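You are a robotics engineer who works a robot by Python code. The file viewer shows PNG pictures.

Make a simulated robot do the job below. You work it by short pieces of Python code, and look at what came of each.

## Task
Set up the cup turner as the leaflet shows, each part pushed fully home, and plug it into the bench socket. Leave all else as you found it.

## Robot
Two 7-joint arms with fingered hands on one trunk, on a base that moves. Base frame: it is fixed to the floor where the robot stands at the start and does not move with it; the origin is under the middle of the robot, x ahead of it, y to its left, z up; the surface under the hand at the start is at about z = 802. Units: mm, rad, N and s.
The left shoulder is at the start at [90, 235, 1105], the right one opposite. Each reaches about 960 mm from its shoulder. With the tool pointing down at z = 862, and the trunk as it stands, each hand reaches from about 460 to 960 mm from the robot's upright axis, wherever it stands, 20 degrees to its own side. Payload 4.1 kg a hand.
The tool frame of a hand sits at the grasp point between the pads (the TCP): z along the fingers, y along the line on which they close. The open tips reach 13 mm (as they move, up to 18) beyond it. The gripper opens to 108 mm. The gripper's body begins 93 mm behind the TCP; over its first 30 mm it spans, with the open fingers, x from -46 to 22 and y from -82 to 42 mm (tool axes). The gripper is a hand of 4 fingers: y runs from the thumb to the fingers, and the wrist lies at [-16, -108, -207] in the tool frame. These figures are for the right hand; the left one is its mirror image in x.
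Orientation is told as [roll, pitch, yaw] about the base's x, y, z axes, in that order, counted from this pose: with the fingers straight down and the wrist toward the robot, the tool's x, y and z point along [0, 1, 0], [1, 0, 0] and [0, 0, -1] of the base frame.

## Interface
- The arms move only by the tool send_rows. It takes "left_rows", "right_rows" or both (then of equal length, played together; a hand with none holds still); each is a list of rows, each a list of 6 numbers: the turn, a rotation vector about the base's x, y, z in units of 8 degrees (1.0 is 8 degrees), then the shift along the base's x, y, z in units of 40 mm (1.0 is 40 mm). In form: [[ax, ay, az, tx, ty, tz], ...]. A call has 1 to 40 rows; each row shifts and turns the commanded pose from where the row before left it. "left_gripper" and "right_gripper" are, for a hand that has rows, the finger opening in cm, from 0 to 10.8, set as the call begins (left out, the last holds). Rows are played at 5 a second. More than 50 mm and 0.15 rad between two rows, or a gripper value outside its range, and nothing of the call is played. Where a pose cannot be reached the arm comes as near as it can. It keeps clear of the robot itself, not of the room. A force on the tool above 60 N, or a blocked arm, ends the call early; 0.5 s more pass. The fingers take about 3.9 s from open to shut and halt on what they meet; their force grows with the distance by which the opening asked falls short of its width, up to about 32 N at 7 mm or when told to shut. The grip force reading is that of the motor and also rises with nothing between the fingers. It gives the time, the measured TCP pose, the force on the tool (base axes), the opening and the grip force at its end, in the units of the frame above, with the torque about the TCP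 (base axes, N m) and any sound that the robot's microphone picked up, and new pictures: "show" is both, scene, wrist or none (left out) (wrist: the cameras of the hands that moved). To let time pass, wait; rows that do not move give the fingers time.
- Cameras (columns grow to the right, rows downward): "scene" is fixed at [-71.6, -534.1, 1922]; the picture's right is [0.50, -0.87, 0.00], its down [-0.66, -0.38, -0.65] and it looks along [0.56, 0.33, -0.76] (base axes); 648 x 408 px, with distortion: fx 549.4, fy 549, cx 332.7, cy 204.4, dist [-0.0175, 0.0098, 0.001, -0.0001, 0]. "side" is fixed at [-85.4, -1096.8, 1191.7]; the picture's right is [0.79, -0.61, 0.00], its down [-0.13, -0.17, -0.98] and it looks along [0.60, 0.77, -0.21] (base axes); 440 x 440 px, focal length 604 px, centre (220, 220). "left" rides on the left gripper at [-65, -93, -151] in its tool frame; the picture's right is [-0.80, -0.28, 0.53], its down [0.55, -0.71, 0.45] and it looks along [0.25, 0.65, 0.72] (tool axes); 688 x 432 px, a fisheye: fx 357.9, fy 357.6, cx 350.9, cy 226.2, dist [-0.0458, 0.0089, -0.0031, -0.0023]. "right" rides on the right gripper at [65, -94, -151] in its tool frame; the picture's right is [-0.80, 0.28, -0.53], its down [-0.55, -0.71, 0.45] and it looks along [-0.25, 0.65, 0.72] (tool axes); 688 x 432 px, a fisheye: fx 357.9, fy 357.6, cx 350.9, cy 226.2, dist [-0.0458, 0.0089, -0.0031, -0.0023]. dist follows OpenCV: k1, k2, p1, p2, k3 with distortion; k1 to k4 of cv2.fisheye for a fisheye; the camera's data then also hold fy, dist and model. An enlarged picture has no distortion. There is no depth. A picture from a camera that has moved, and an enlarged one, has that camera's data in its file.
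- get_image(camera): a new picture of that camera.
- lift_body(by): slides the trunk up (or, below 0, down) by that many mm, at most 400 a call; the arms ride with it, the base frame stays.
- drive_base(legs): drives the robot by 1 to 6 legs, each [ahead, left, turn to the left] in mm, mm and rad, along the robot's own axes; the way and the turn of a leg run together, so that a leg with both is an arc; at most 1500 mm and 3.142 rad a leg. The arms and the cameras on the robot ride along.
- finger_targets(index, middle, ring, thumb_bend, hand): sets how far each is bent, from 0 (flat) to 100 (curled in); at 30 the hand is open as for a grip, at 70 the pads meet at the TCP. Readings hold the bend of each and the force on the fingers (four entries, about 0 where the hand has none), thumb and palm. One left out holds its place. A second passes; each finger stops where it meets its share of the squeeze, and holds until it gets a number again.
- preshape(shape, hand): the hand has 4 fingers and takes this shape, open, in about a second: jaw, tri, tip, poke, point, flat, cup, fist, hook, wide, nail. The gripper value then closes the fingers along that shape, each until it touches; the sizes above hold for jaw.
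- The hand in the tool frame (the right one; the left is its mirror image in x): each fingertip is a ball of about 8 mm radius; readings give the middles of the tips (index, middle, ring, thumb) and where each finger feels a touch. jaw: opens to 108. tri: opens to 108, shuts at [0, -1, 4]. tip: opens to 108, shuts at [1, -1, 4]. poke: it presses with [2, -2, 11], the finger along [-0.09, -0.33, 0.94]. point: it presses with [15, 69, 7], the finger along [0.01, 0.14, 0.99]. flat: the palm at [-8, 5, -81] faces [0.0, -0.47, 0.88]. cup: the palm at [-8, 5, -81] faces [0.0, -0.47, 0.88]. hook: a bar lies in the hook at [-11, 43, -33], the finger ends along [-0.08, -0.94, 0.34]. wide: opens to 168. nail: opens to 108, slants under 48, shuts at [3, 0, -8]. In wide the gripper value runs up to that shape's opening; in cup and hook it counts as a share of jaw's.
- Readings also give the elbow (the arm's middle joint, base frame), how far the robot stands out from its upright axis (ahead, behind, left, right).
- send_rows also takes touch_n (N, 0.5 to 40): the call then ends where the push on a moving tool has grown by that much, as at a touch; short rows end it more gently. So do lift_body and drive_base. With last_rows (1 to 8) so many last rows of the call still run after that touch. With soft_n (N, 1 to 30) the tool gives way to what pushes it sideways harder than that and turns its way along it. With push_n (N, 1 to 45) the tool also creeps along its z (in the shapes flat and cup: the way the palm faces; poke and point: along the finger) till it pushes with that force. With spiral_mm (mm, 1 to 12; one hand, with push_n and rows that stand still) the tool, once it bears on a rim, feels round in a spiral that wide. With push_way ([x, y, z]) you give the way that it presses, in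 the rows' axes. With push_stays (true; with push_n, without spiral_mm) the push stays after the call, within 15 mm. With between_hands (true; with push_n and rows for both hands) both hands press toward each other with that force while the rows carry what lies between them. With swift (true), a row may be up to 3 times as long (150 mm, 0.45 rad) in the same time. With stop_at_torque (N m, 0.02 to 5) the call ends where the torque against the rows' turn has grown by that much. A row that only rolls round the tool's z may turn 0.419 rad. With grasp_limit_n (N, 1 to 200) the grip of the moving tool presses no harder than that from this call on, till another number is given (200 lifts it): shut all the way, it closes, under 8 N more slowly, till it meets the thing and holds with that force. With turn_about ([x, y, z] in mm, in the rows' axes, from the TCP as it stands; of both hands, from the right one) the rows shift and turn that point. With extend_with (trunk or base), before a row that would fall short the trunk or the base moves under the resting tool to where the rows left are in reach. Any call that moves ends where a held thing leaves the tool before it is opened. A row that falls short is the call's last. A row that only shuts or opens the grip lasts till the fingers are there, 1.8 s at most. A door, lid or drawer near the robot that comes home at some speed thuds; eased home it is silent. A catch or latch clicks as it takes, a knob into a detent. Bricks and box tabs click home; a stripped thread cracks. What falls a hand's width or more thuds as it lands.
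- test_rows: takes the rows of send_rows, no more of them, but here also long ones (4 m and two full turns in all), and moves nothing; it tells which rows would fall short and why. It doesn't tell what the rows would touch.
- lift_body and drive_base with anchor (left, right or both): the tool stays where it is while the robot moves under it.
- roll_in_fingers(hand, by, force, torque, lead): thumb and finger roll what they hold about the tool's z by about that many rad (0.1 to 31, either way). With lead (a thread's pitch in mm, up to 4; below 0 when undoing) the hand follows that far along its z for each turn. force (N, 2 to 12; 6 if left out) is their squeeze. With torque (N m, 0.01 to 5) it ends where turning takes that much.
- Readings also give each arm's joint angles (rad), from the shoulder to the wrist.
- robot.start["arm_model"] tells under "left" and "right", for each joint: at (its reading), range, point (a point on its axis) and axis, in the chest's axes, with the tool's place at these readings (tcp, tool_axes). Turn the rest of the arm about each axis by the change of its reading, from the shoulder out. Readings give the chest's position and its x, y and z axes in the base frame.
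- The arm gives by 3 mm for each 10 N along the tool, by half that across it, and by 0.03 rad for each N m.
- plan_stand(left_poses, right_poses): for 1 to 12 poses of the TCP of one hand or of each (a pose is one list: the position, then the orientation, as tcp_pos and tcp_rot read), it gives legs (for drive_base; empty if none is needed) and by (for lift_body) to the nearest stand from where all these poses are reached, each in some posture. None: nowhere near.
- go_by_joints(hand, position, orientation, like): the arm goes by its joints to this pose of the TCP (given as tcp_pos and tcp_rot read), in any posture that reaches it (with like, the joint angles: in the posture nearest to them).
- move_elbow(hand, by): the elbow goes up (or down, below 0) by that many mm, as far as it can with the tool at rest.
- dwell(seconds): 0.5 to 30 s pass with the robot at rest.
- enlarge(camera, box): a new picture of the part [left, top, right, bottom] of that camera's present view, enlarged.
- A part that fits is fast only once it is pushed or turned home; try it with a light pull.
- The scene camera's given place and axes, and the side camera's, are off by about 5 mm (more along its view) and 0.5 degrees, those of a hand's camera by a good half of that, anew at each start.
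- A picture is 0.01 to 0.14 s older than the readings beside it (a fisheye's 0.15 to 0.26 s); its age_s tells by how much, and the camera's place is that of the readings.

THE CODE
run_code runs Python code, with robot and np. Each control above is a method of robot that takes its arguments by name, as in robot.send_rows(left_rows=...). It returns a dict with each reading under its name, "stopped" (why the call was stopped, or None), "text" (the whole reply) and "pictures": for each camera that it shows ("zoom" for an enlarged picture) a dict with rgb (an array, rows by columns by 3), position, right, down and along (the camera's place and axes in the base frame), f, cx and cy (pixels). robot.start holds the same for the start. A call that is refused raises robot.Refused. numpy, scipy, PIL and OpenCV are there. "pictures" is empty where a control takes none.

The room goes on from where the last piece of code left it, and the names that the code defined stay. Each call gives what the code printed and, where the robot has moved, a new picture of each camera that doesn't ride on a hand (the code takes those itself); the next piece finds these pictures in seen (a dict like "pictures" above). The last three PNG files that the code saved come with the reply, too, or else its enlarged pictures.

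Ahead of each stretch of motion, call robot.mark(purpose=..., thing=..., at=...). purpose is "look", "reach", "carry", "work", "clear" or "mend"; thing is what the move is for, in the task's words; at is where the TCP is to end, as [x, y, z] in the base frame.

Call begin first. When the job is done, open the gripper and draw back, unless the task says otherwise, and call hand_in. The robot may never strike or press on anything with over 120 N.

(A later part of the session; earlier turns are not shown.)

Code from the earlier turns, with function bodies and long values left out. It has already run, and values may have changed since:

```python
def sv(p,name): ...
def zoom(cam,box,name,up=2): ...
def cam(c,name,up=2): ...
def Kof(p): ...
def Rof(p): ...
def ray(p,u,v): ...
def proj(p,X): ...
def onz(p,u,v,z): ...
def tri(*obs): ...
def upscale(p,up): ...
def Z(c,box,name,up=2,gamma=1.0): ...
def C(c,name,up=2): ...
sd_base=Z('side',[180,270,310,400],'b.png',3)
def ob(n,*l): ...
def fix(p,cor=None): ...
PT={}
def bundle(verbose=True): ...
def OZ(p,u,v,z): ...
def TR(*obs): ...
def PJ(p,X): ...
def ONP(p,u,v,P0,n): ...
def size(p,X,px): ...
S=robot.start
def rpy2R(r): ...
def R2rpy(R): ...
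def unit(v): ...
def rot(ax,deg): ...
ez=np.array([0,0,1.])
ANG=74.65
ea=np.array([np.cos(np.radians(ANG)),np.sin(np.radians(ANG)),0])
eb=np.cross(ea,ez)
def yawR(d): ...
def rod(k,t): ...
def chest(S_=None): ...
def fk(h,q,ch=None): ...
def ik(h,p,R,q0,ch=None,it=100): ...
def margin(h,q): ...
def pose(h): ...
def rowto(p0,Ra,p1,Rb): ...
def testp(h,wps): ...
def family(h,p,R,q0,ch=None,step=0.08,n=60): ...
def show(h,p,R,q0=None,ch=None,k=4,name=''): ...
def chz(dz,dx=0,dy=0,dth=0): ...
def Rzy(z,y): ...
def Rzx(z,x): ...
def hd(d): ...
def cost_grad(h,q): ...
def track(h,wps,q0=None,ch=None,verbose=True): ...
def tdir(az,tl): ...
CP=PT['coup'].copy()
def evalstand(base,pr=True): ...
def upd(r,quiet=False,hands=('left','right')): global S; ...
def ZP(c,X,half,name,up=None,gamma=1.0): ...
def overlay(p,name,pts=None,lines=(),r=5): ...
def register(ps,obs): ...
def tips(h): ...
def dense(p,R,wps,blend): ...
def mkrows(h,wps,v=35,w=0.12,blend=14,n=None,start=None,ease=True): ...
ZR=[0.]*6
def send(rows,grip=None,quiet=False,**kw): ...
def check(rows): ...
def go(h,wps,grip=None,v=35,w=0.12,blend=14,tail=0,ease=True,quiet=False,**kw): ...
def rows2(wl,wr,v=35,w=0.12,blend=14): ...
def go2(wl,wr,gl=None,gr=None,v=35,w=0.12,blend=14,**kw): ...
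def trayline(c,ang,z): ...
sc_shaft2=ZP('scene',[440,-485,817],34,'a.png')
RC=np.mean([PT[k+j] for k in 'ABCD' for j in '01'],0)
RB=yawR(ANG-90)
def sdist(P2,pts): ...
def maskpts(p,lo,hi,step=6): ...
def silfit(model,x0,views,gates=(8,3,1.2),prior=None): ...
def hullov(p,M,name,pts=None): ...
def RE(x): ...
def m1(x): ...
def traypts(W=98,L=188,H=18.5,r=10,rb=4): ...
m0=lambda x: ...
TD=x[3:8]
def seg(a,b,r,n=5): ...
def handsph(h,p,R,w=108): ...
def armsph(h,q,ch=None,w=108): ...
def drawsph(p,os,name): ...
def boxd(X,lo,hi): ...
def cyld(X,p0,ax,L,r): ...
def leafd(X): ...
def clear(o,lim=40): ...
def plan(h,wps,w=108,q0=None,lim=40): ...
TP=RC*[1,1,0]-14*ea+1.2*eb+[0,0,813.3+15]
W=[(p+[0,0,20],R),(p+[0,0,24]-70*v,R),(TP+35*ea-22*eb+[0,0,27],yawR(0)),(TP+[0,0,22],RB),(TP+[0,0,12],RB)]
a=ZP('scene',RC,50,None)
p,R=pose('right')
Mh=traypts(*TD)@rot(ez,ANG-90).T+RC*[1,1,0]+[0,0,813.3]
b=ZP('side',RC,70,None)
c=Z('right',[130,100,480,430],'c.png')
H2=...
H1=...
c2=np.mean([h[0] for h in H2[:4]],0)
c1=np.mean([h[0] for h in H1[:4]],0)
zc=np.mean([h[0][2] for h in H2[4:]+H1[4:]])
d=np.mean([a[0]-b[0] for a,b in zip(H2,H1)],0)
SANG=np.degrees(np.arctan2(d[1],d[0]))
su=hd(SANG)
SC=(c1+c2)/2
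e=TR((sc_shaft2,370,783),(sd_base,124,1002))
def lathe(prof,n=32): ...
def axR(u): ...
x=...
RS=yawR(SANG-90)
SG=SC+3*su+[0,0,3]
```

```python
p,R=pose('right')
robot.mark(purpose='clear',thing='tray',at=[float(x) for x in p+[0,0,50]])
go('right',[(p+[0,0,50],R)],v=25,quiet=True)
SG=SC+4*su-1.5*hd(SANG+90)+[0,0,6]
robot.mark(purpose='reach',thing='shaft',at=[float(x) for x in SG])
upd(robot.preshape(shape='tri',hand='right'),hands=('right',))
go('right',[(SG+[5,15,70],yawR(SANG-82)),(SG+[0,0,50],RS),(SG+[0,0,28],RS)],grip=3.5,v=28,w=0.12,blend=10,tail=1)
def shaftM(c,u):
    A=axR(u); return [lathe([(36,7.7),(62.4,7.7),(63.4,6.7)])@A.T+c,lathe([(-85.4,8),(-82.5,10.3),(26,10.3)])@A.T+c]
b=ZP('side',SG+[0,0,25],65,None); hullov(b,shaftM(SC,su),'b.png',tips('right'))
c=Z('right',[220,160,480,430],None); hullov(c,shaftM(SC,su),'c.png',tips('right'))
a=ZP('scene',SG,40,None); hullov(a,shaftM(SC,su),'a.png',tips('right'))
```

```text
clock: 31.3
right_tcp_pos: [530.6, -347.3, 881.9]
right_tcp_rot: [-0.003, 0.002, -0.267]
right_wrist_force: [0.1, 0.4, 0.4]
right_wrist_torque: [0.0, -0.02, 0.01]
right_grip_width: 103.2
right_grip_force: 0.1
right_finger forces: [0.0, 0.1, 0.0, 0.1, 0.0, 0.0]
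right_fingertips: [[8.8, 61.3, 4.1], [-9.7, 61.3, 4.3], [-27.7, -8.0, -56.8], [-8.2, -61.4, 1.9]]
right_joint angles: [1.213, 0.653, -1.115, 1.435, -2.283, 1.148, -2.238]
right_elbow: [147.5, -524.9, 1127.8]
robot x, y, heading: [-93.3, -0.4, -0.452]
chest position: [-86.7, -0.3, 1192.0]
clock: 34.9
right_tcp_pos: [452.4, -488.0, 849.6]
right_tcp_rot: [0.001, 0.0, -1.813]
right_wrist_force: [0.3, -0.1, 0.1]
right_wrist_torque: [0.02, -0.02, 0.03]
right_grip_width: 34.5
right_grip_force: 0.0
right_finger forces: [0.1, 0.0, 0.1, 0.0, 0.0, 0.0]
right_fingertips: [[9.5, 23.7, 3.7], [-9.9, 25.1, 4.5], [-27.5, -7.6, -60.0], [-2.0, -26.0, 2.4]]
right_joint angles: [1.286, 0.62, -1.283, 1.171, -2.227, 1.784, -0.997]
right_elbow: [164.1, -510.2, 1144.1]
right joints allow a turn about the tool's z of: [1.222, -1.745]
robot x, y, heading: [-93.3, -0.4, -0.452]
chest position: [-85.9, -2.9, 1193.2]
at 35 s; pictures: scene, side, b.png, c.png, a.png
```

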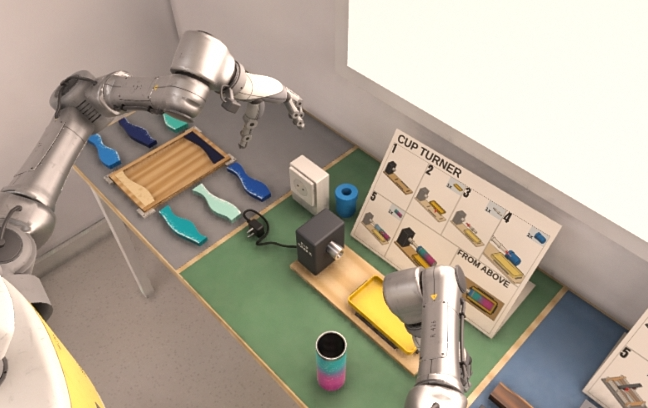

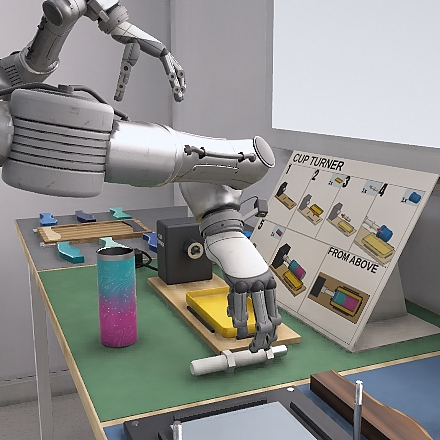

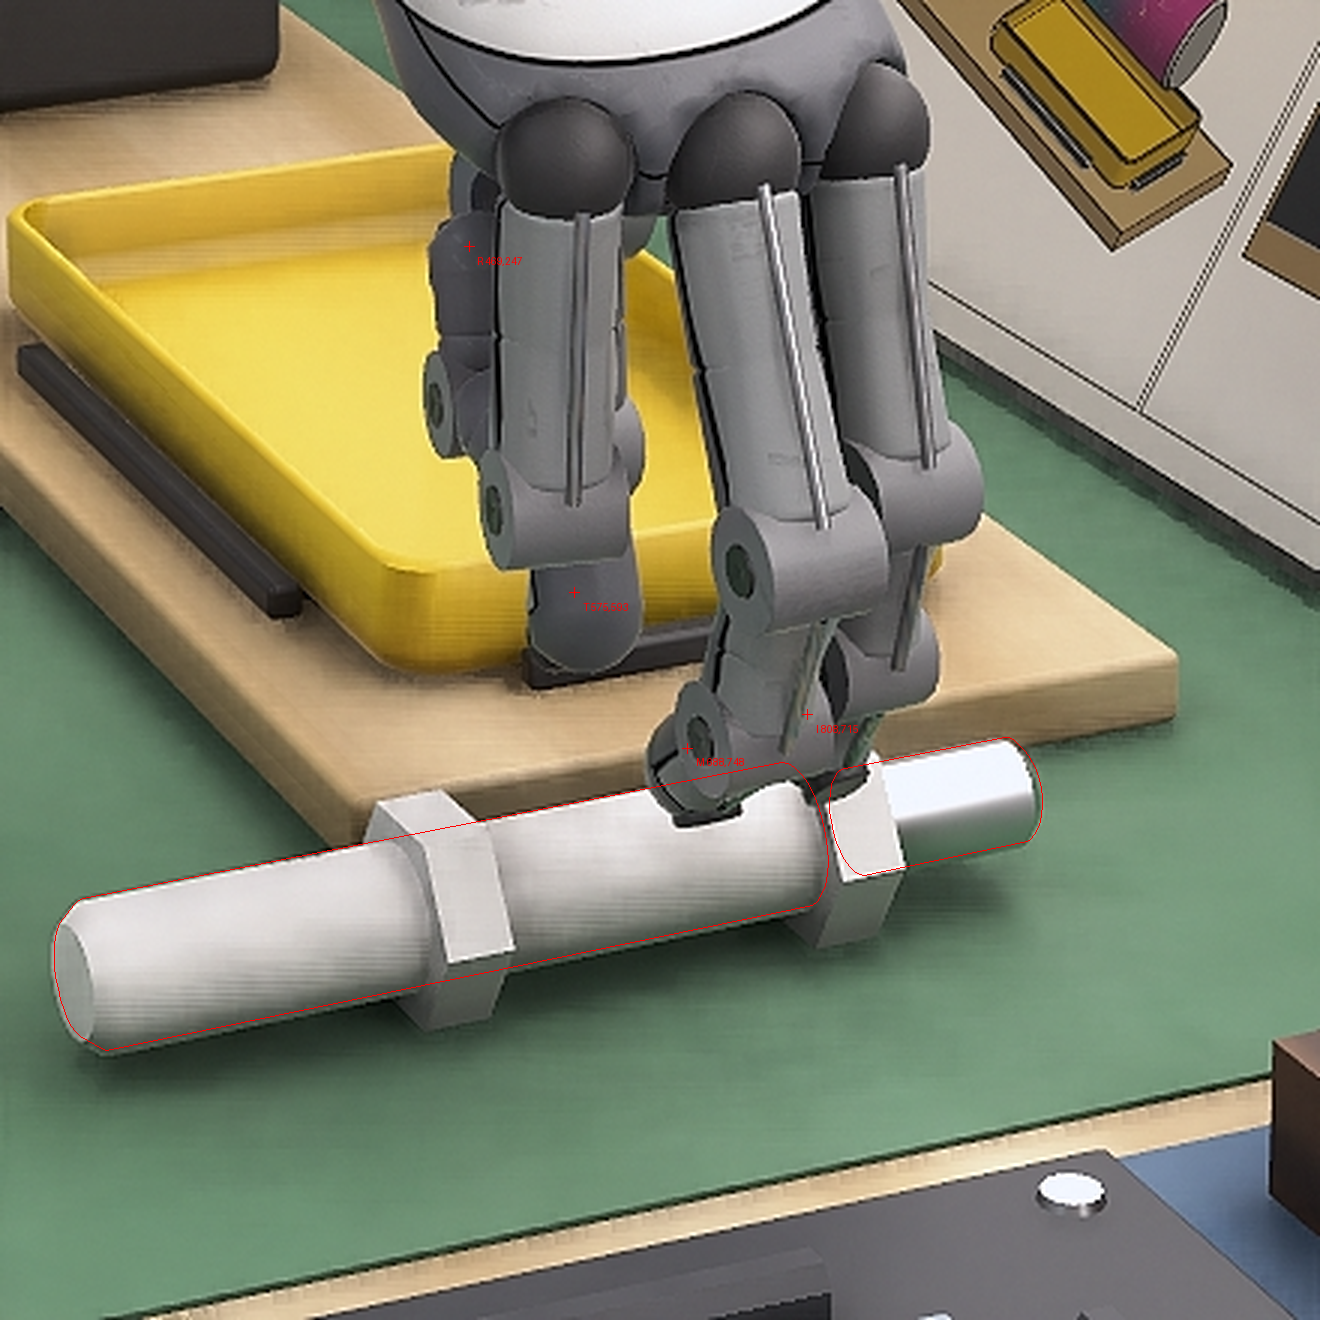

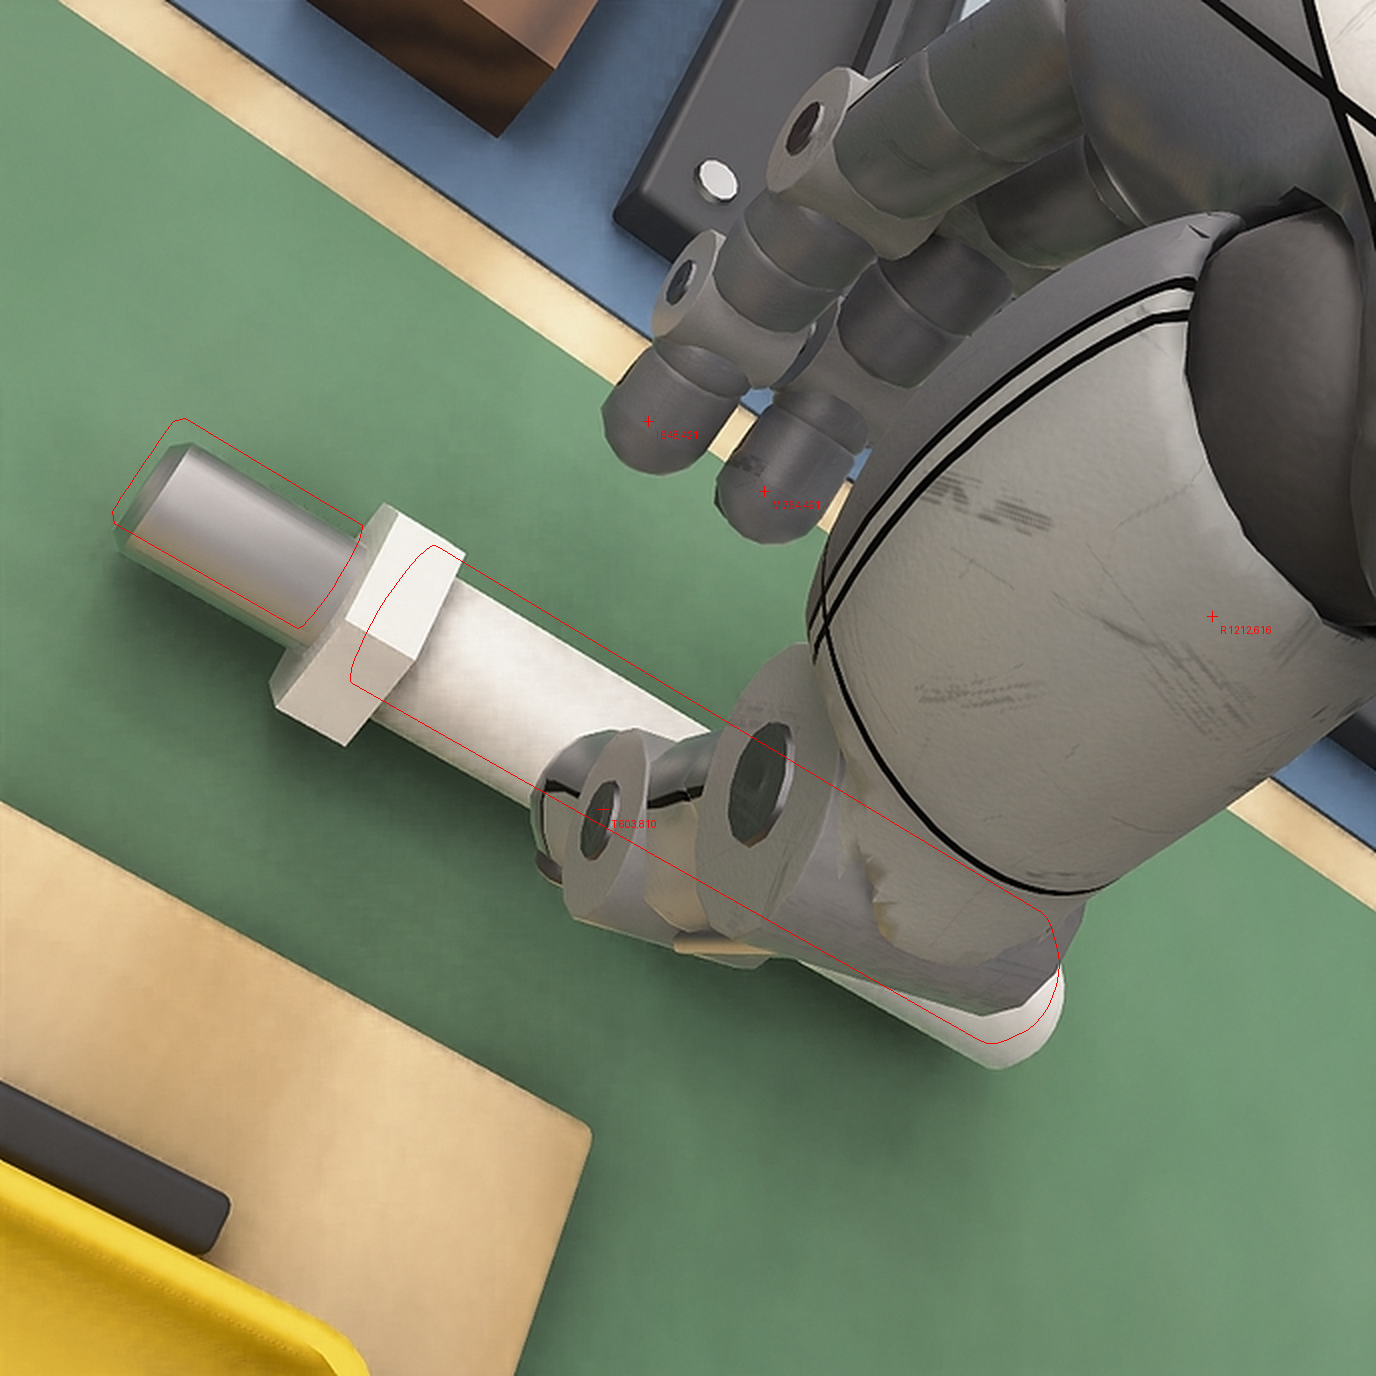

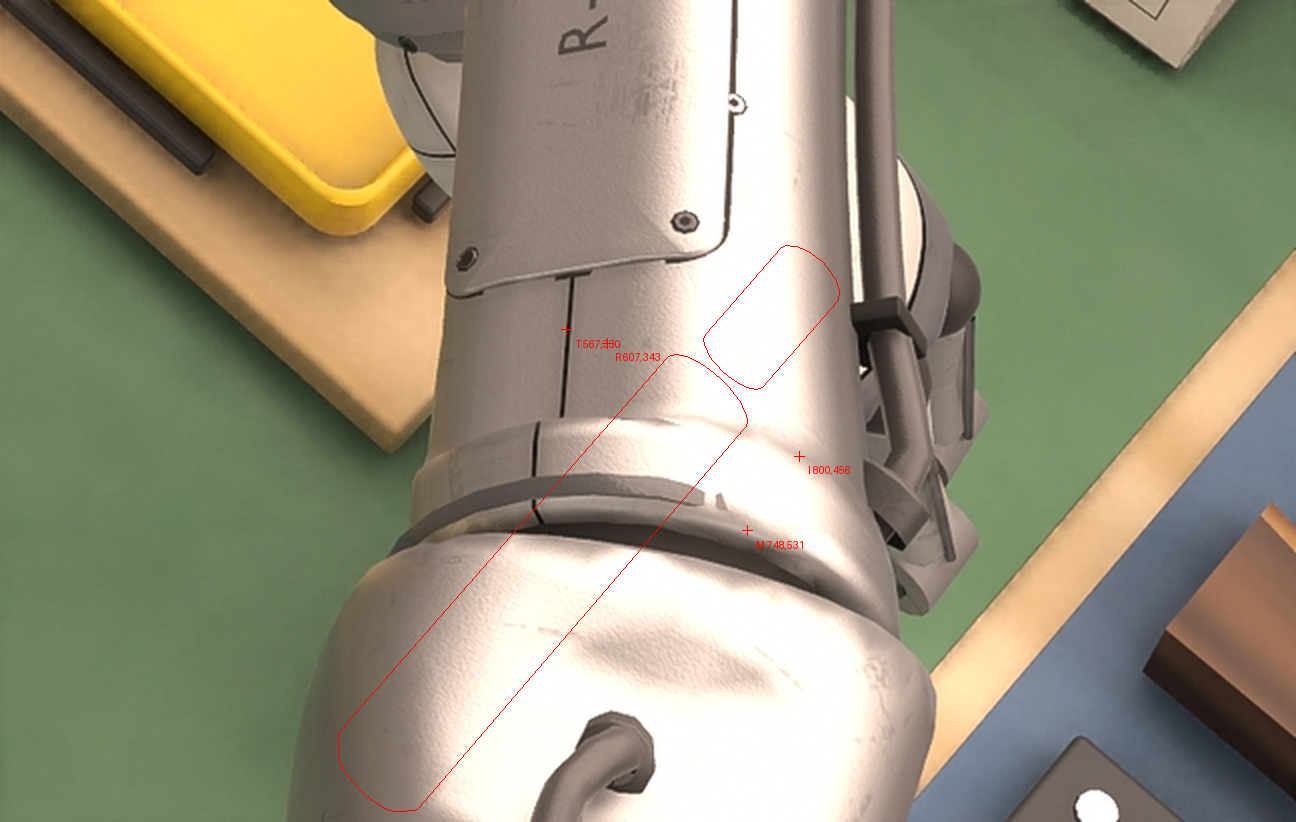

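```python
sv_=hd(SANG+90); SG=SC+4*su+1.0*sv_; SG[2]=816.0
go('right',[(SG+[0,0,20],RS),(SG,RS)],v=8,blend=3,touch_n=3,quiet=True); p,R=pose('right'); print(S['stopped'],p,(p-SG)@RS,S['right_finger forces'])
b=ZP('side',SG+[0,0,10],60,None); hullov(b,shaftM(SC,su),'b.png',tips('right'))
c=Z('right',[220,160,480,430],None); hullov(c,shaftM(SC,su),'c.png',tips('right'))
```

```text
None [ 453.3 -485.5  815.4] [0.47 0.84 0.6 ] [0.0, 0.0, 0.0, 0.0, 0.1, 0.0]
at 37 s; pictures: scene, side, b.png, c.png
```

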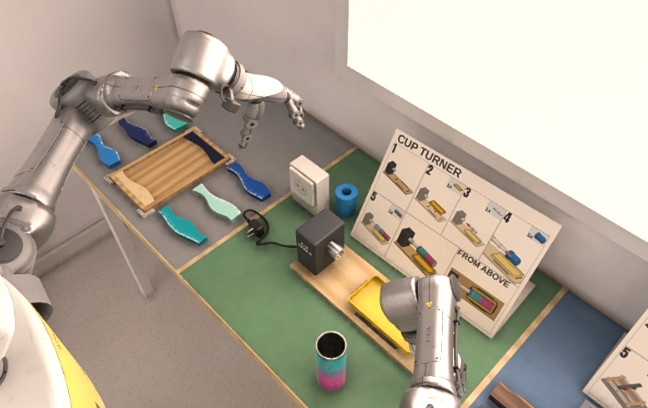

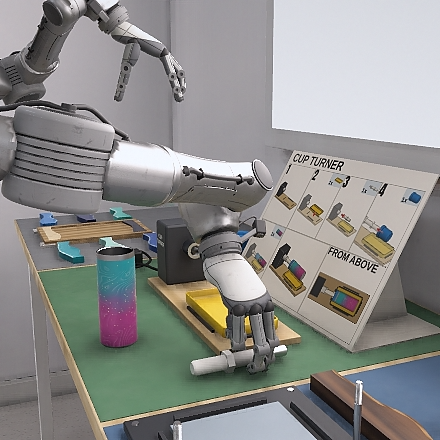

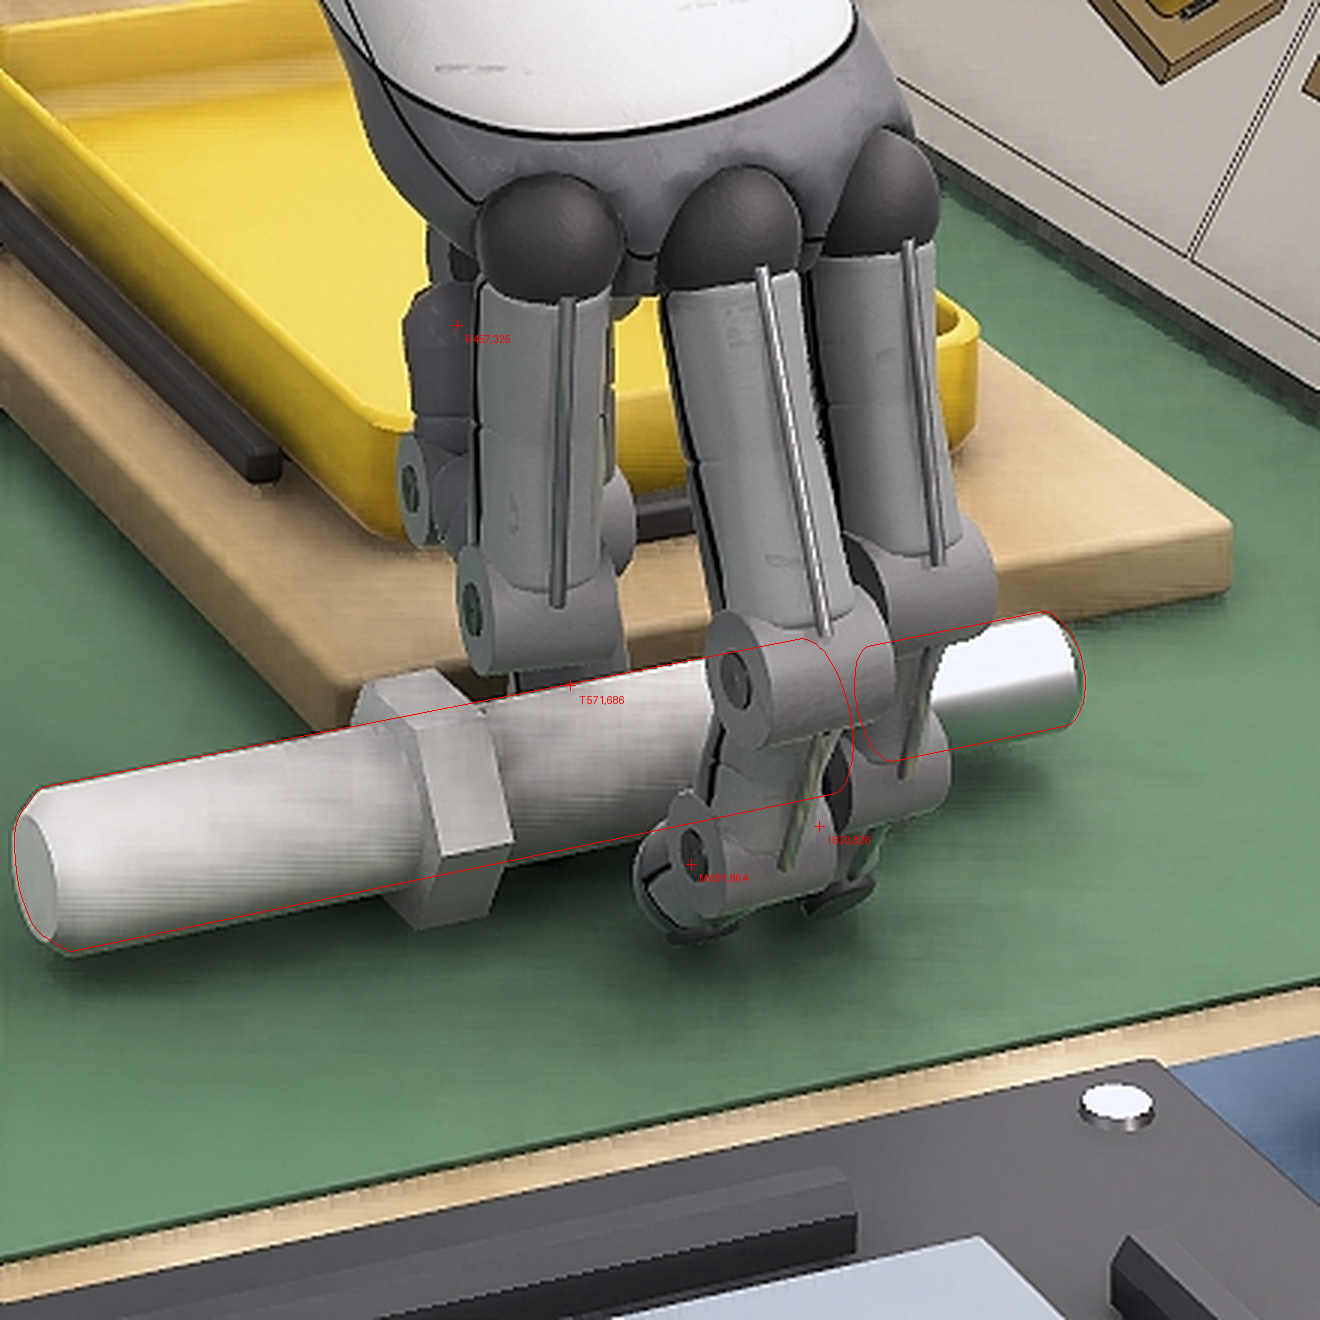

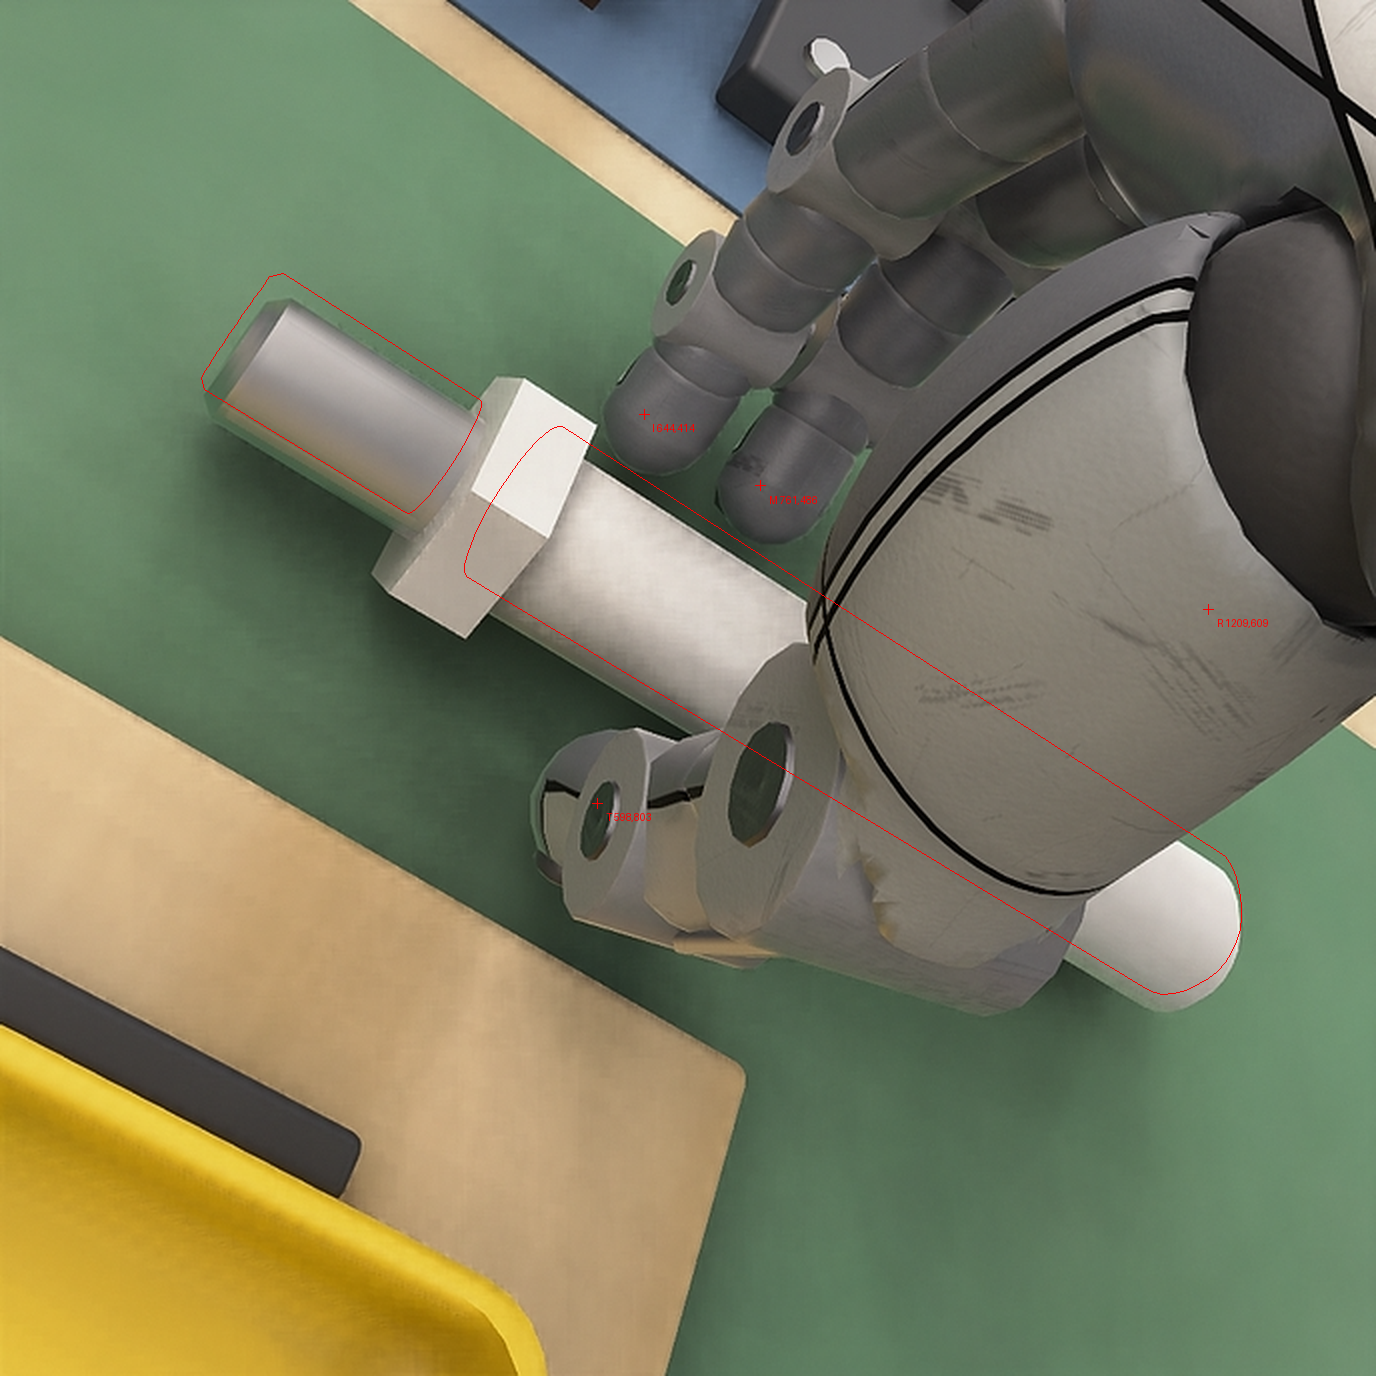

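```python
r=send({'right':[ZR]*6},{'right':0.8},grasp_limit_n=30)
c=Z('right',[220,160,480,430],None); hullov(c,shaftM(SC,su),'c.png',tips('right'))
b=ZP('side',SG+[0,0,10],60,None); hullov(b,shaftM(SC,su),'b.png',tips('right'))
```

```text
clock: 39.1
right_tcp_pos: [453.4, -485.7, 815.6]
right_tcp_rot: [0.003, 0.0, -1.813]
right_wrist_force: [0.2, 0.5, 0.4]
right_mean force: [0.02, 0.01, 0.08]
right_wrist_torque: [0.02, 0.01, 0.02]
right_grip_width: 16.0
right_grip_force: 30.0
right_finger forces: [13.8, 12.6, 0.0, 0.1, 27.1, 0.0]
right_fingertips: [[8.0, 16.6, 4.0], [-12.3, 15.2, 3.0], [-27.6, -3.8, -70.8], [0.0, -13.5, 1.8]]
right_touch: [[8.7, 11.3, 2.1], [-11.1, 10.3, 1.4], -, [0.8, -9.4, 1.2]]
right_joint angles: [1.253, 0.585, -1.304, 1.131, -2.251, 1.738, -0.983]
right_elbow: [169.2, -499.7, 1126.8]
right joints allow a turn about the tool's z of: [1.047, -1.745]
robot x, y, heading: [-93.3, -0.4, -0.452]
chest position: [-85.9, -2.9, 1193.2]
at 39 s; pictures: scene, side, c.png, b.png
```

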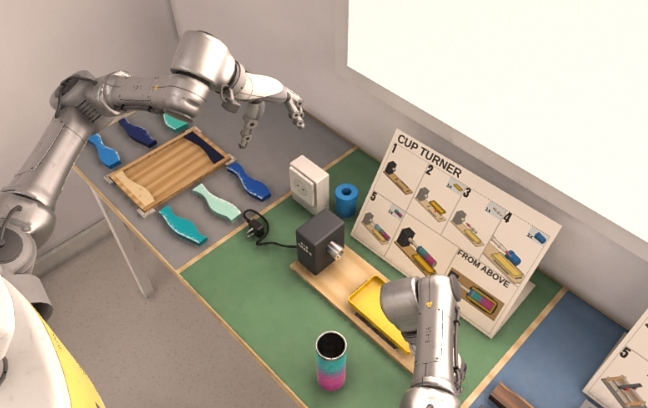

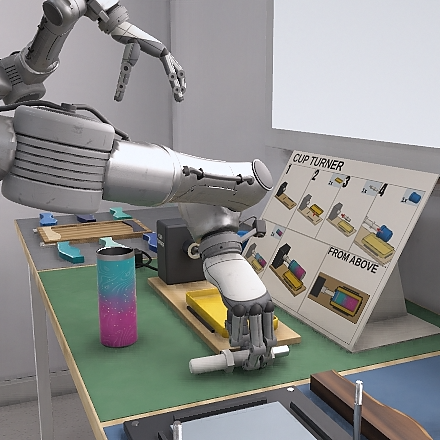

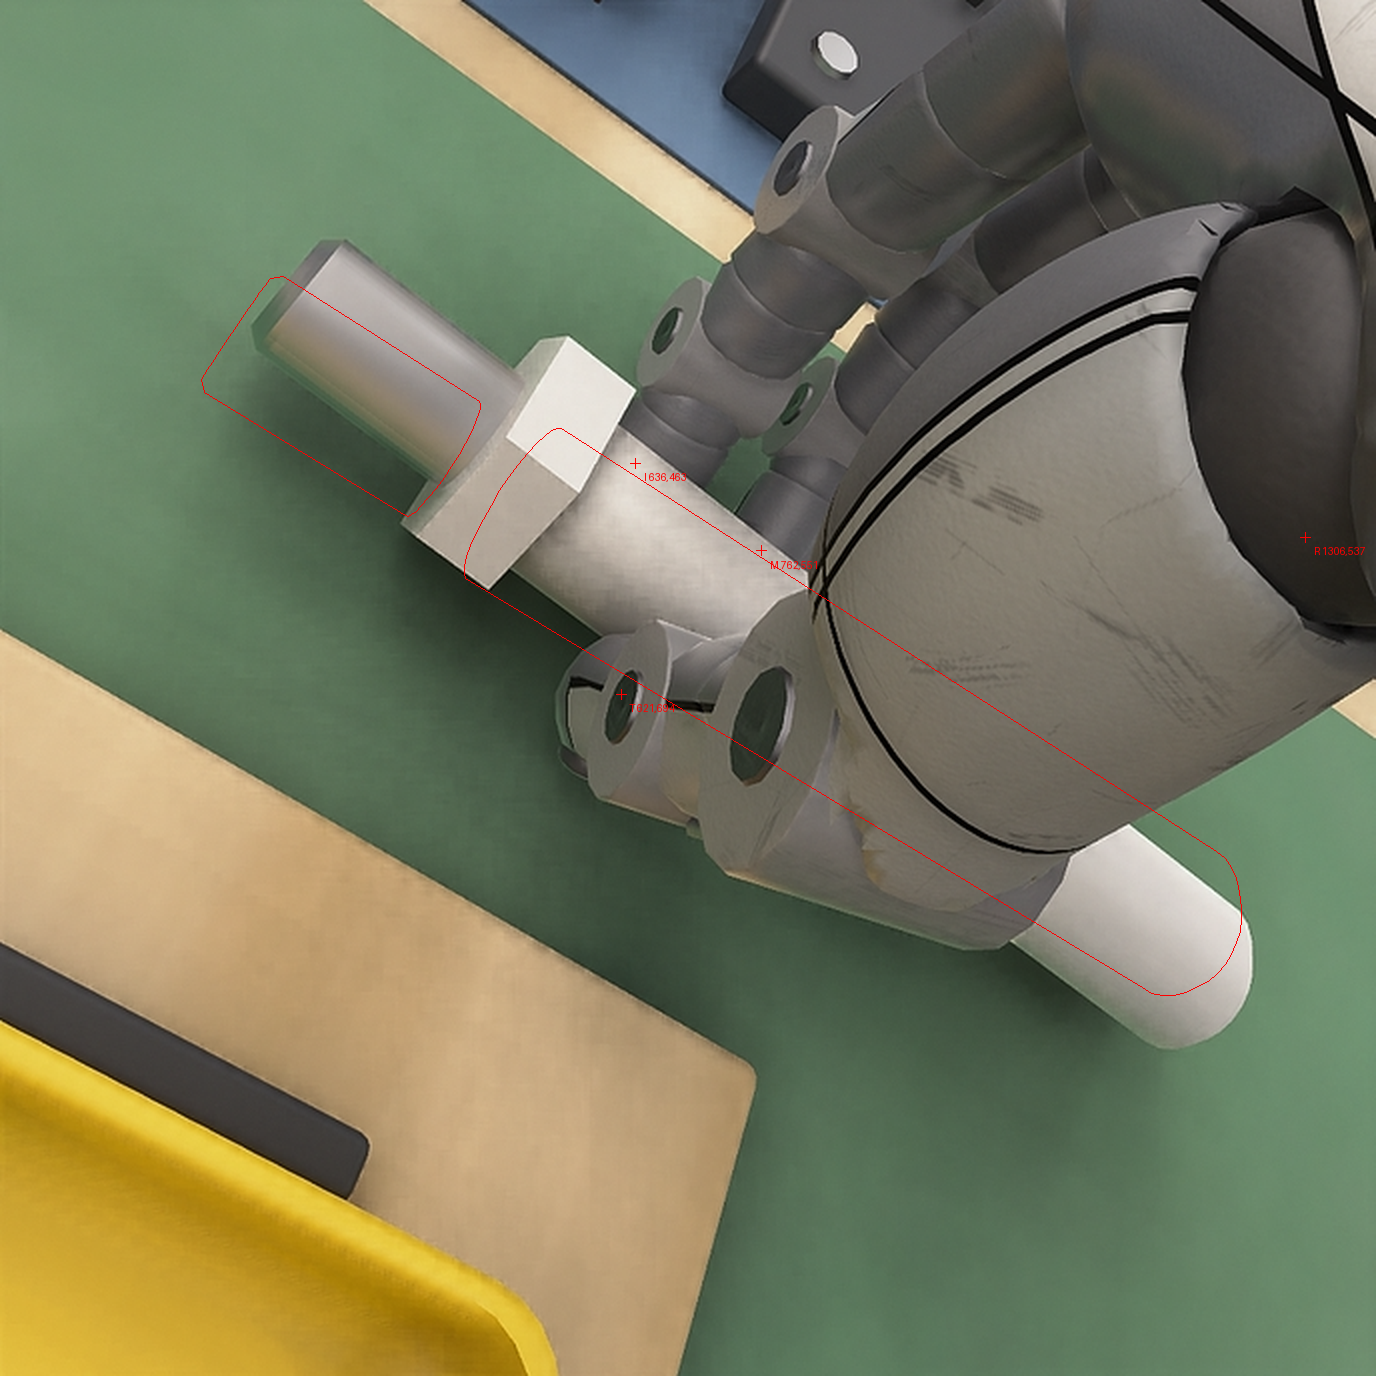

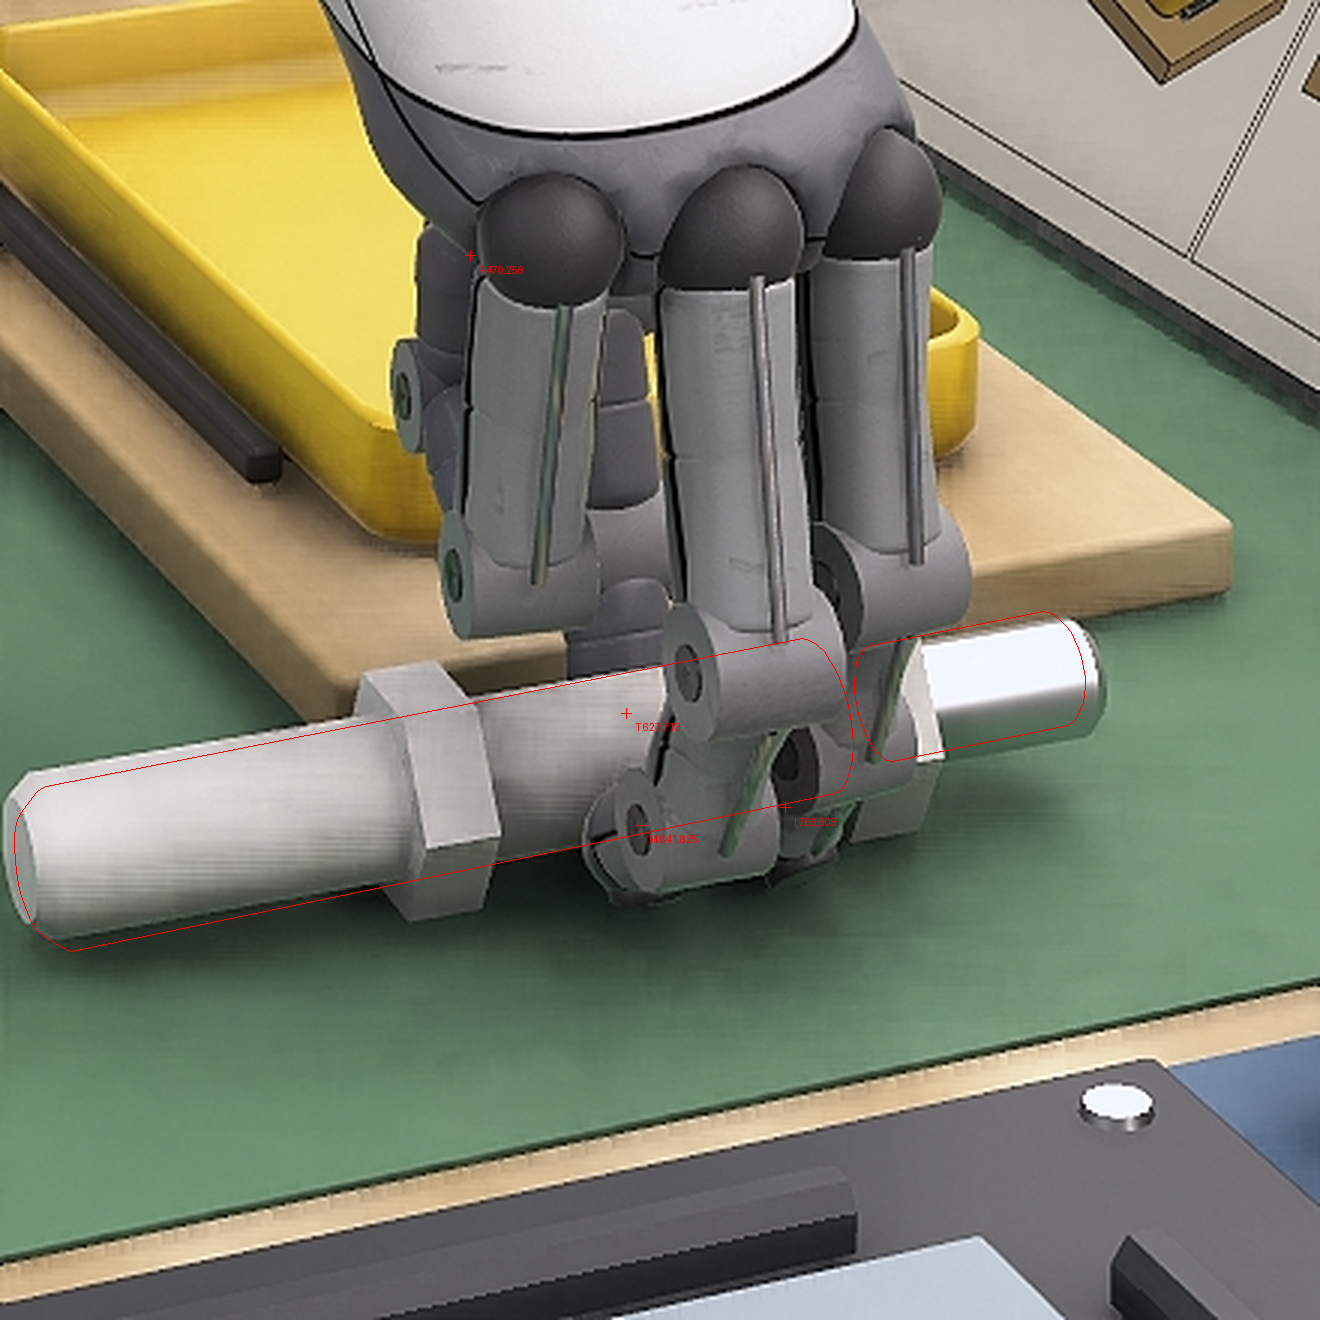

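```python
p,R=pose('right'); RI=yawR(ANG-90+4.5); pre=CP-72*ea-0.7*eb
robot.mark(purpose='carry',thing='shaft',at=[float(x) for x in CP-32*ea])
go('right',[(p+[0,0,30],R),(p+[4,15,55],rot(ez,12)@R),(pre-60*ea-[0,0,3],RI),(pre,RI)],v=24,w=0.11,blend=10,tail=1)
X=CP-25*ea
sc1=ZP('scene',X,34,'a.png'); sd1=ZP('side',CP-70*ea,50,'b.png'); r1=Z('right',[160,130,480,430],None); overlay(r1,'c.png',PT)
```

```text
clock: 43.8
right_tcp_pos: [557.5, -246.3, 888.9]
right_tcp_rot: [0.0, 0.004, -0.194]
right_wrist_force: [-0.1, 0.8, 0.0]
right_wrist_torque: [-0.01, -0.01, 0.01]
right_grip_width: 15.9
right_grip_force: 29.6
right_finger forces: [12.9, 11.5, 0.0, 0.0, 25.5, 0.0]
right_fingertips: [[8.4, 15.0, 4.3], [-11.5, 14.8, 3.2], [-27.6, -3.8, -70.8], [-0.3, -14.6, 1.9]]
right_touch: [[9.3, 10.6, 1.7], [-10.8, 10.0, 2.6], -, [-0.4, -9.6, 1.4]]
right_joint angles: [1.414, 0.49, -1.344, 1.347, -2.192, 1.075, -2.094]
right_elbow: [204.1, -464.4, 1175.0]
right joints allow a turn about the tool's z of: [1.745, -0.524]
robot x, y, heading: [-93.3, -0.4, -0.452]
chest position: [-85.6, -2.4, 1193.3]
at 44 s; pictures: scene, side, a.png, b.png, c.png
```

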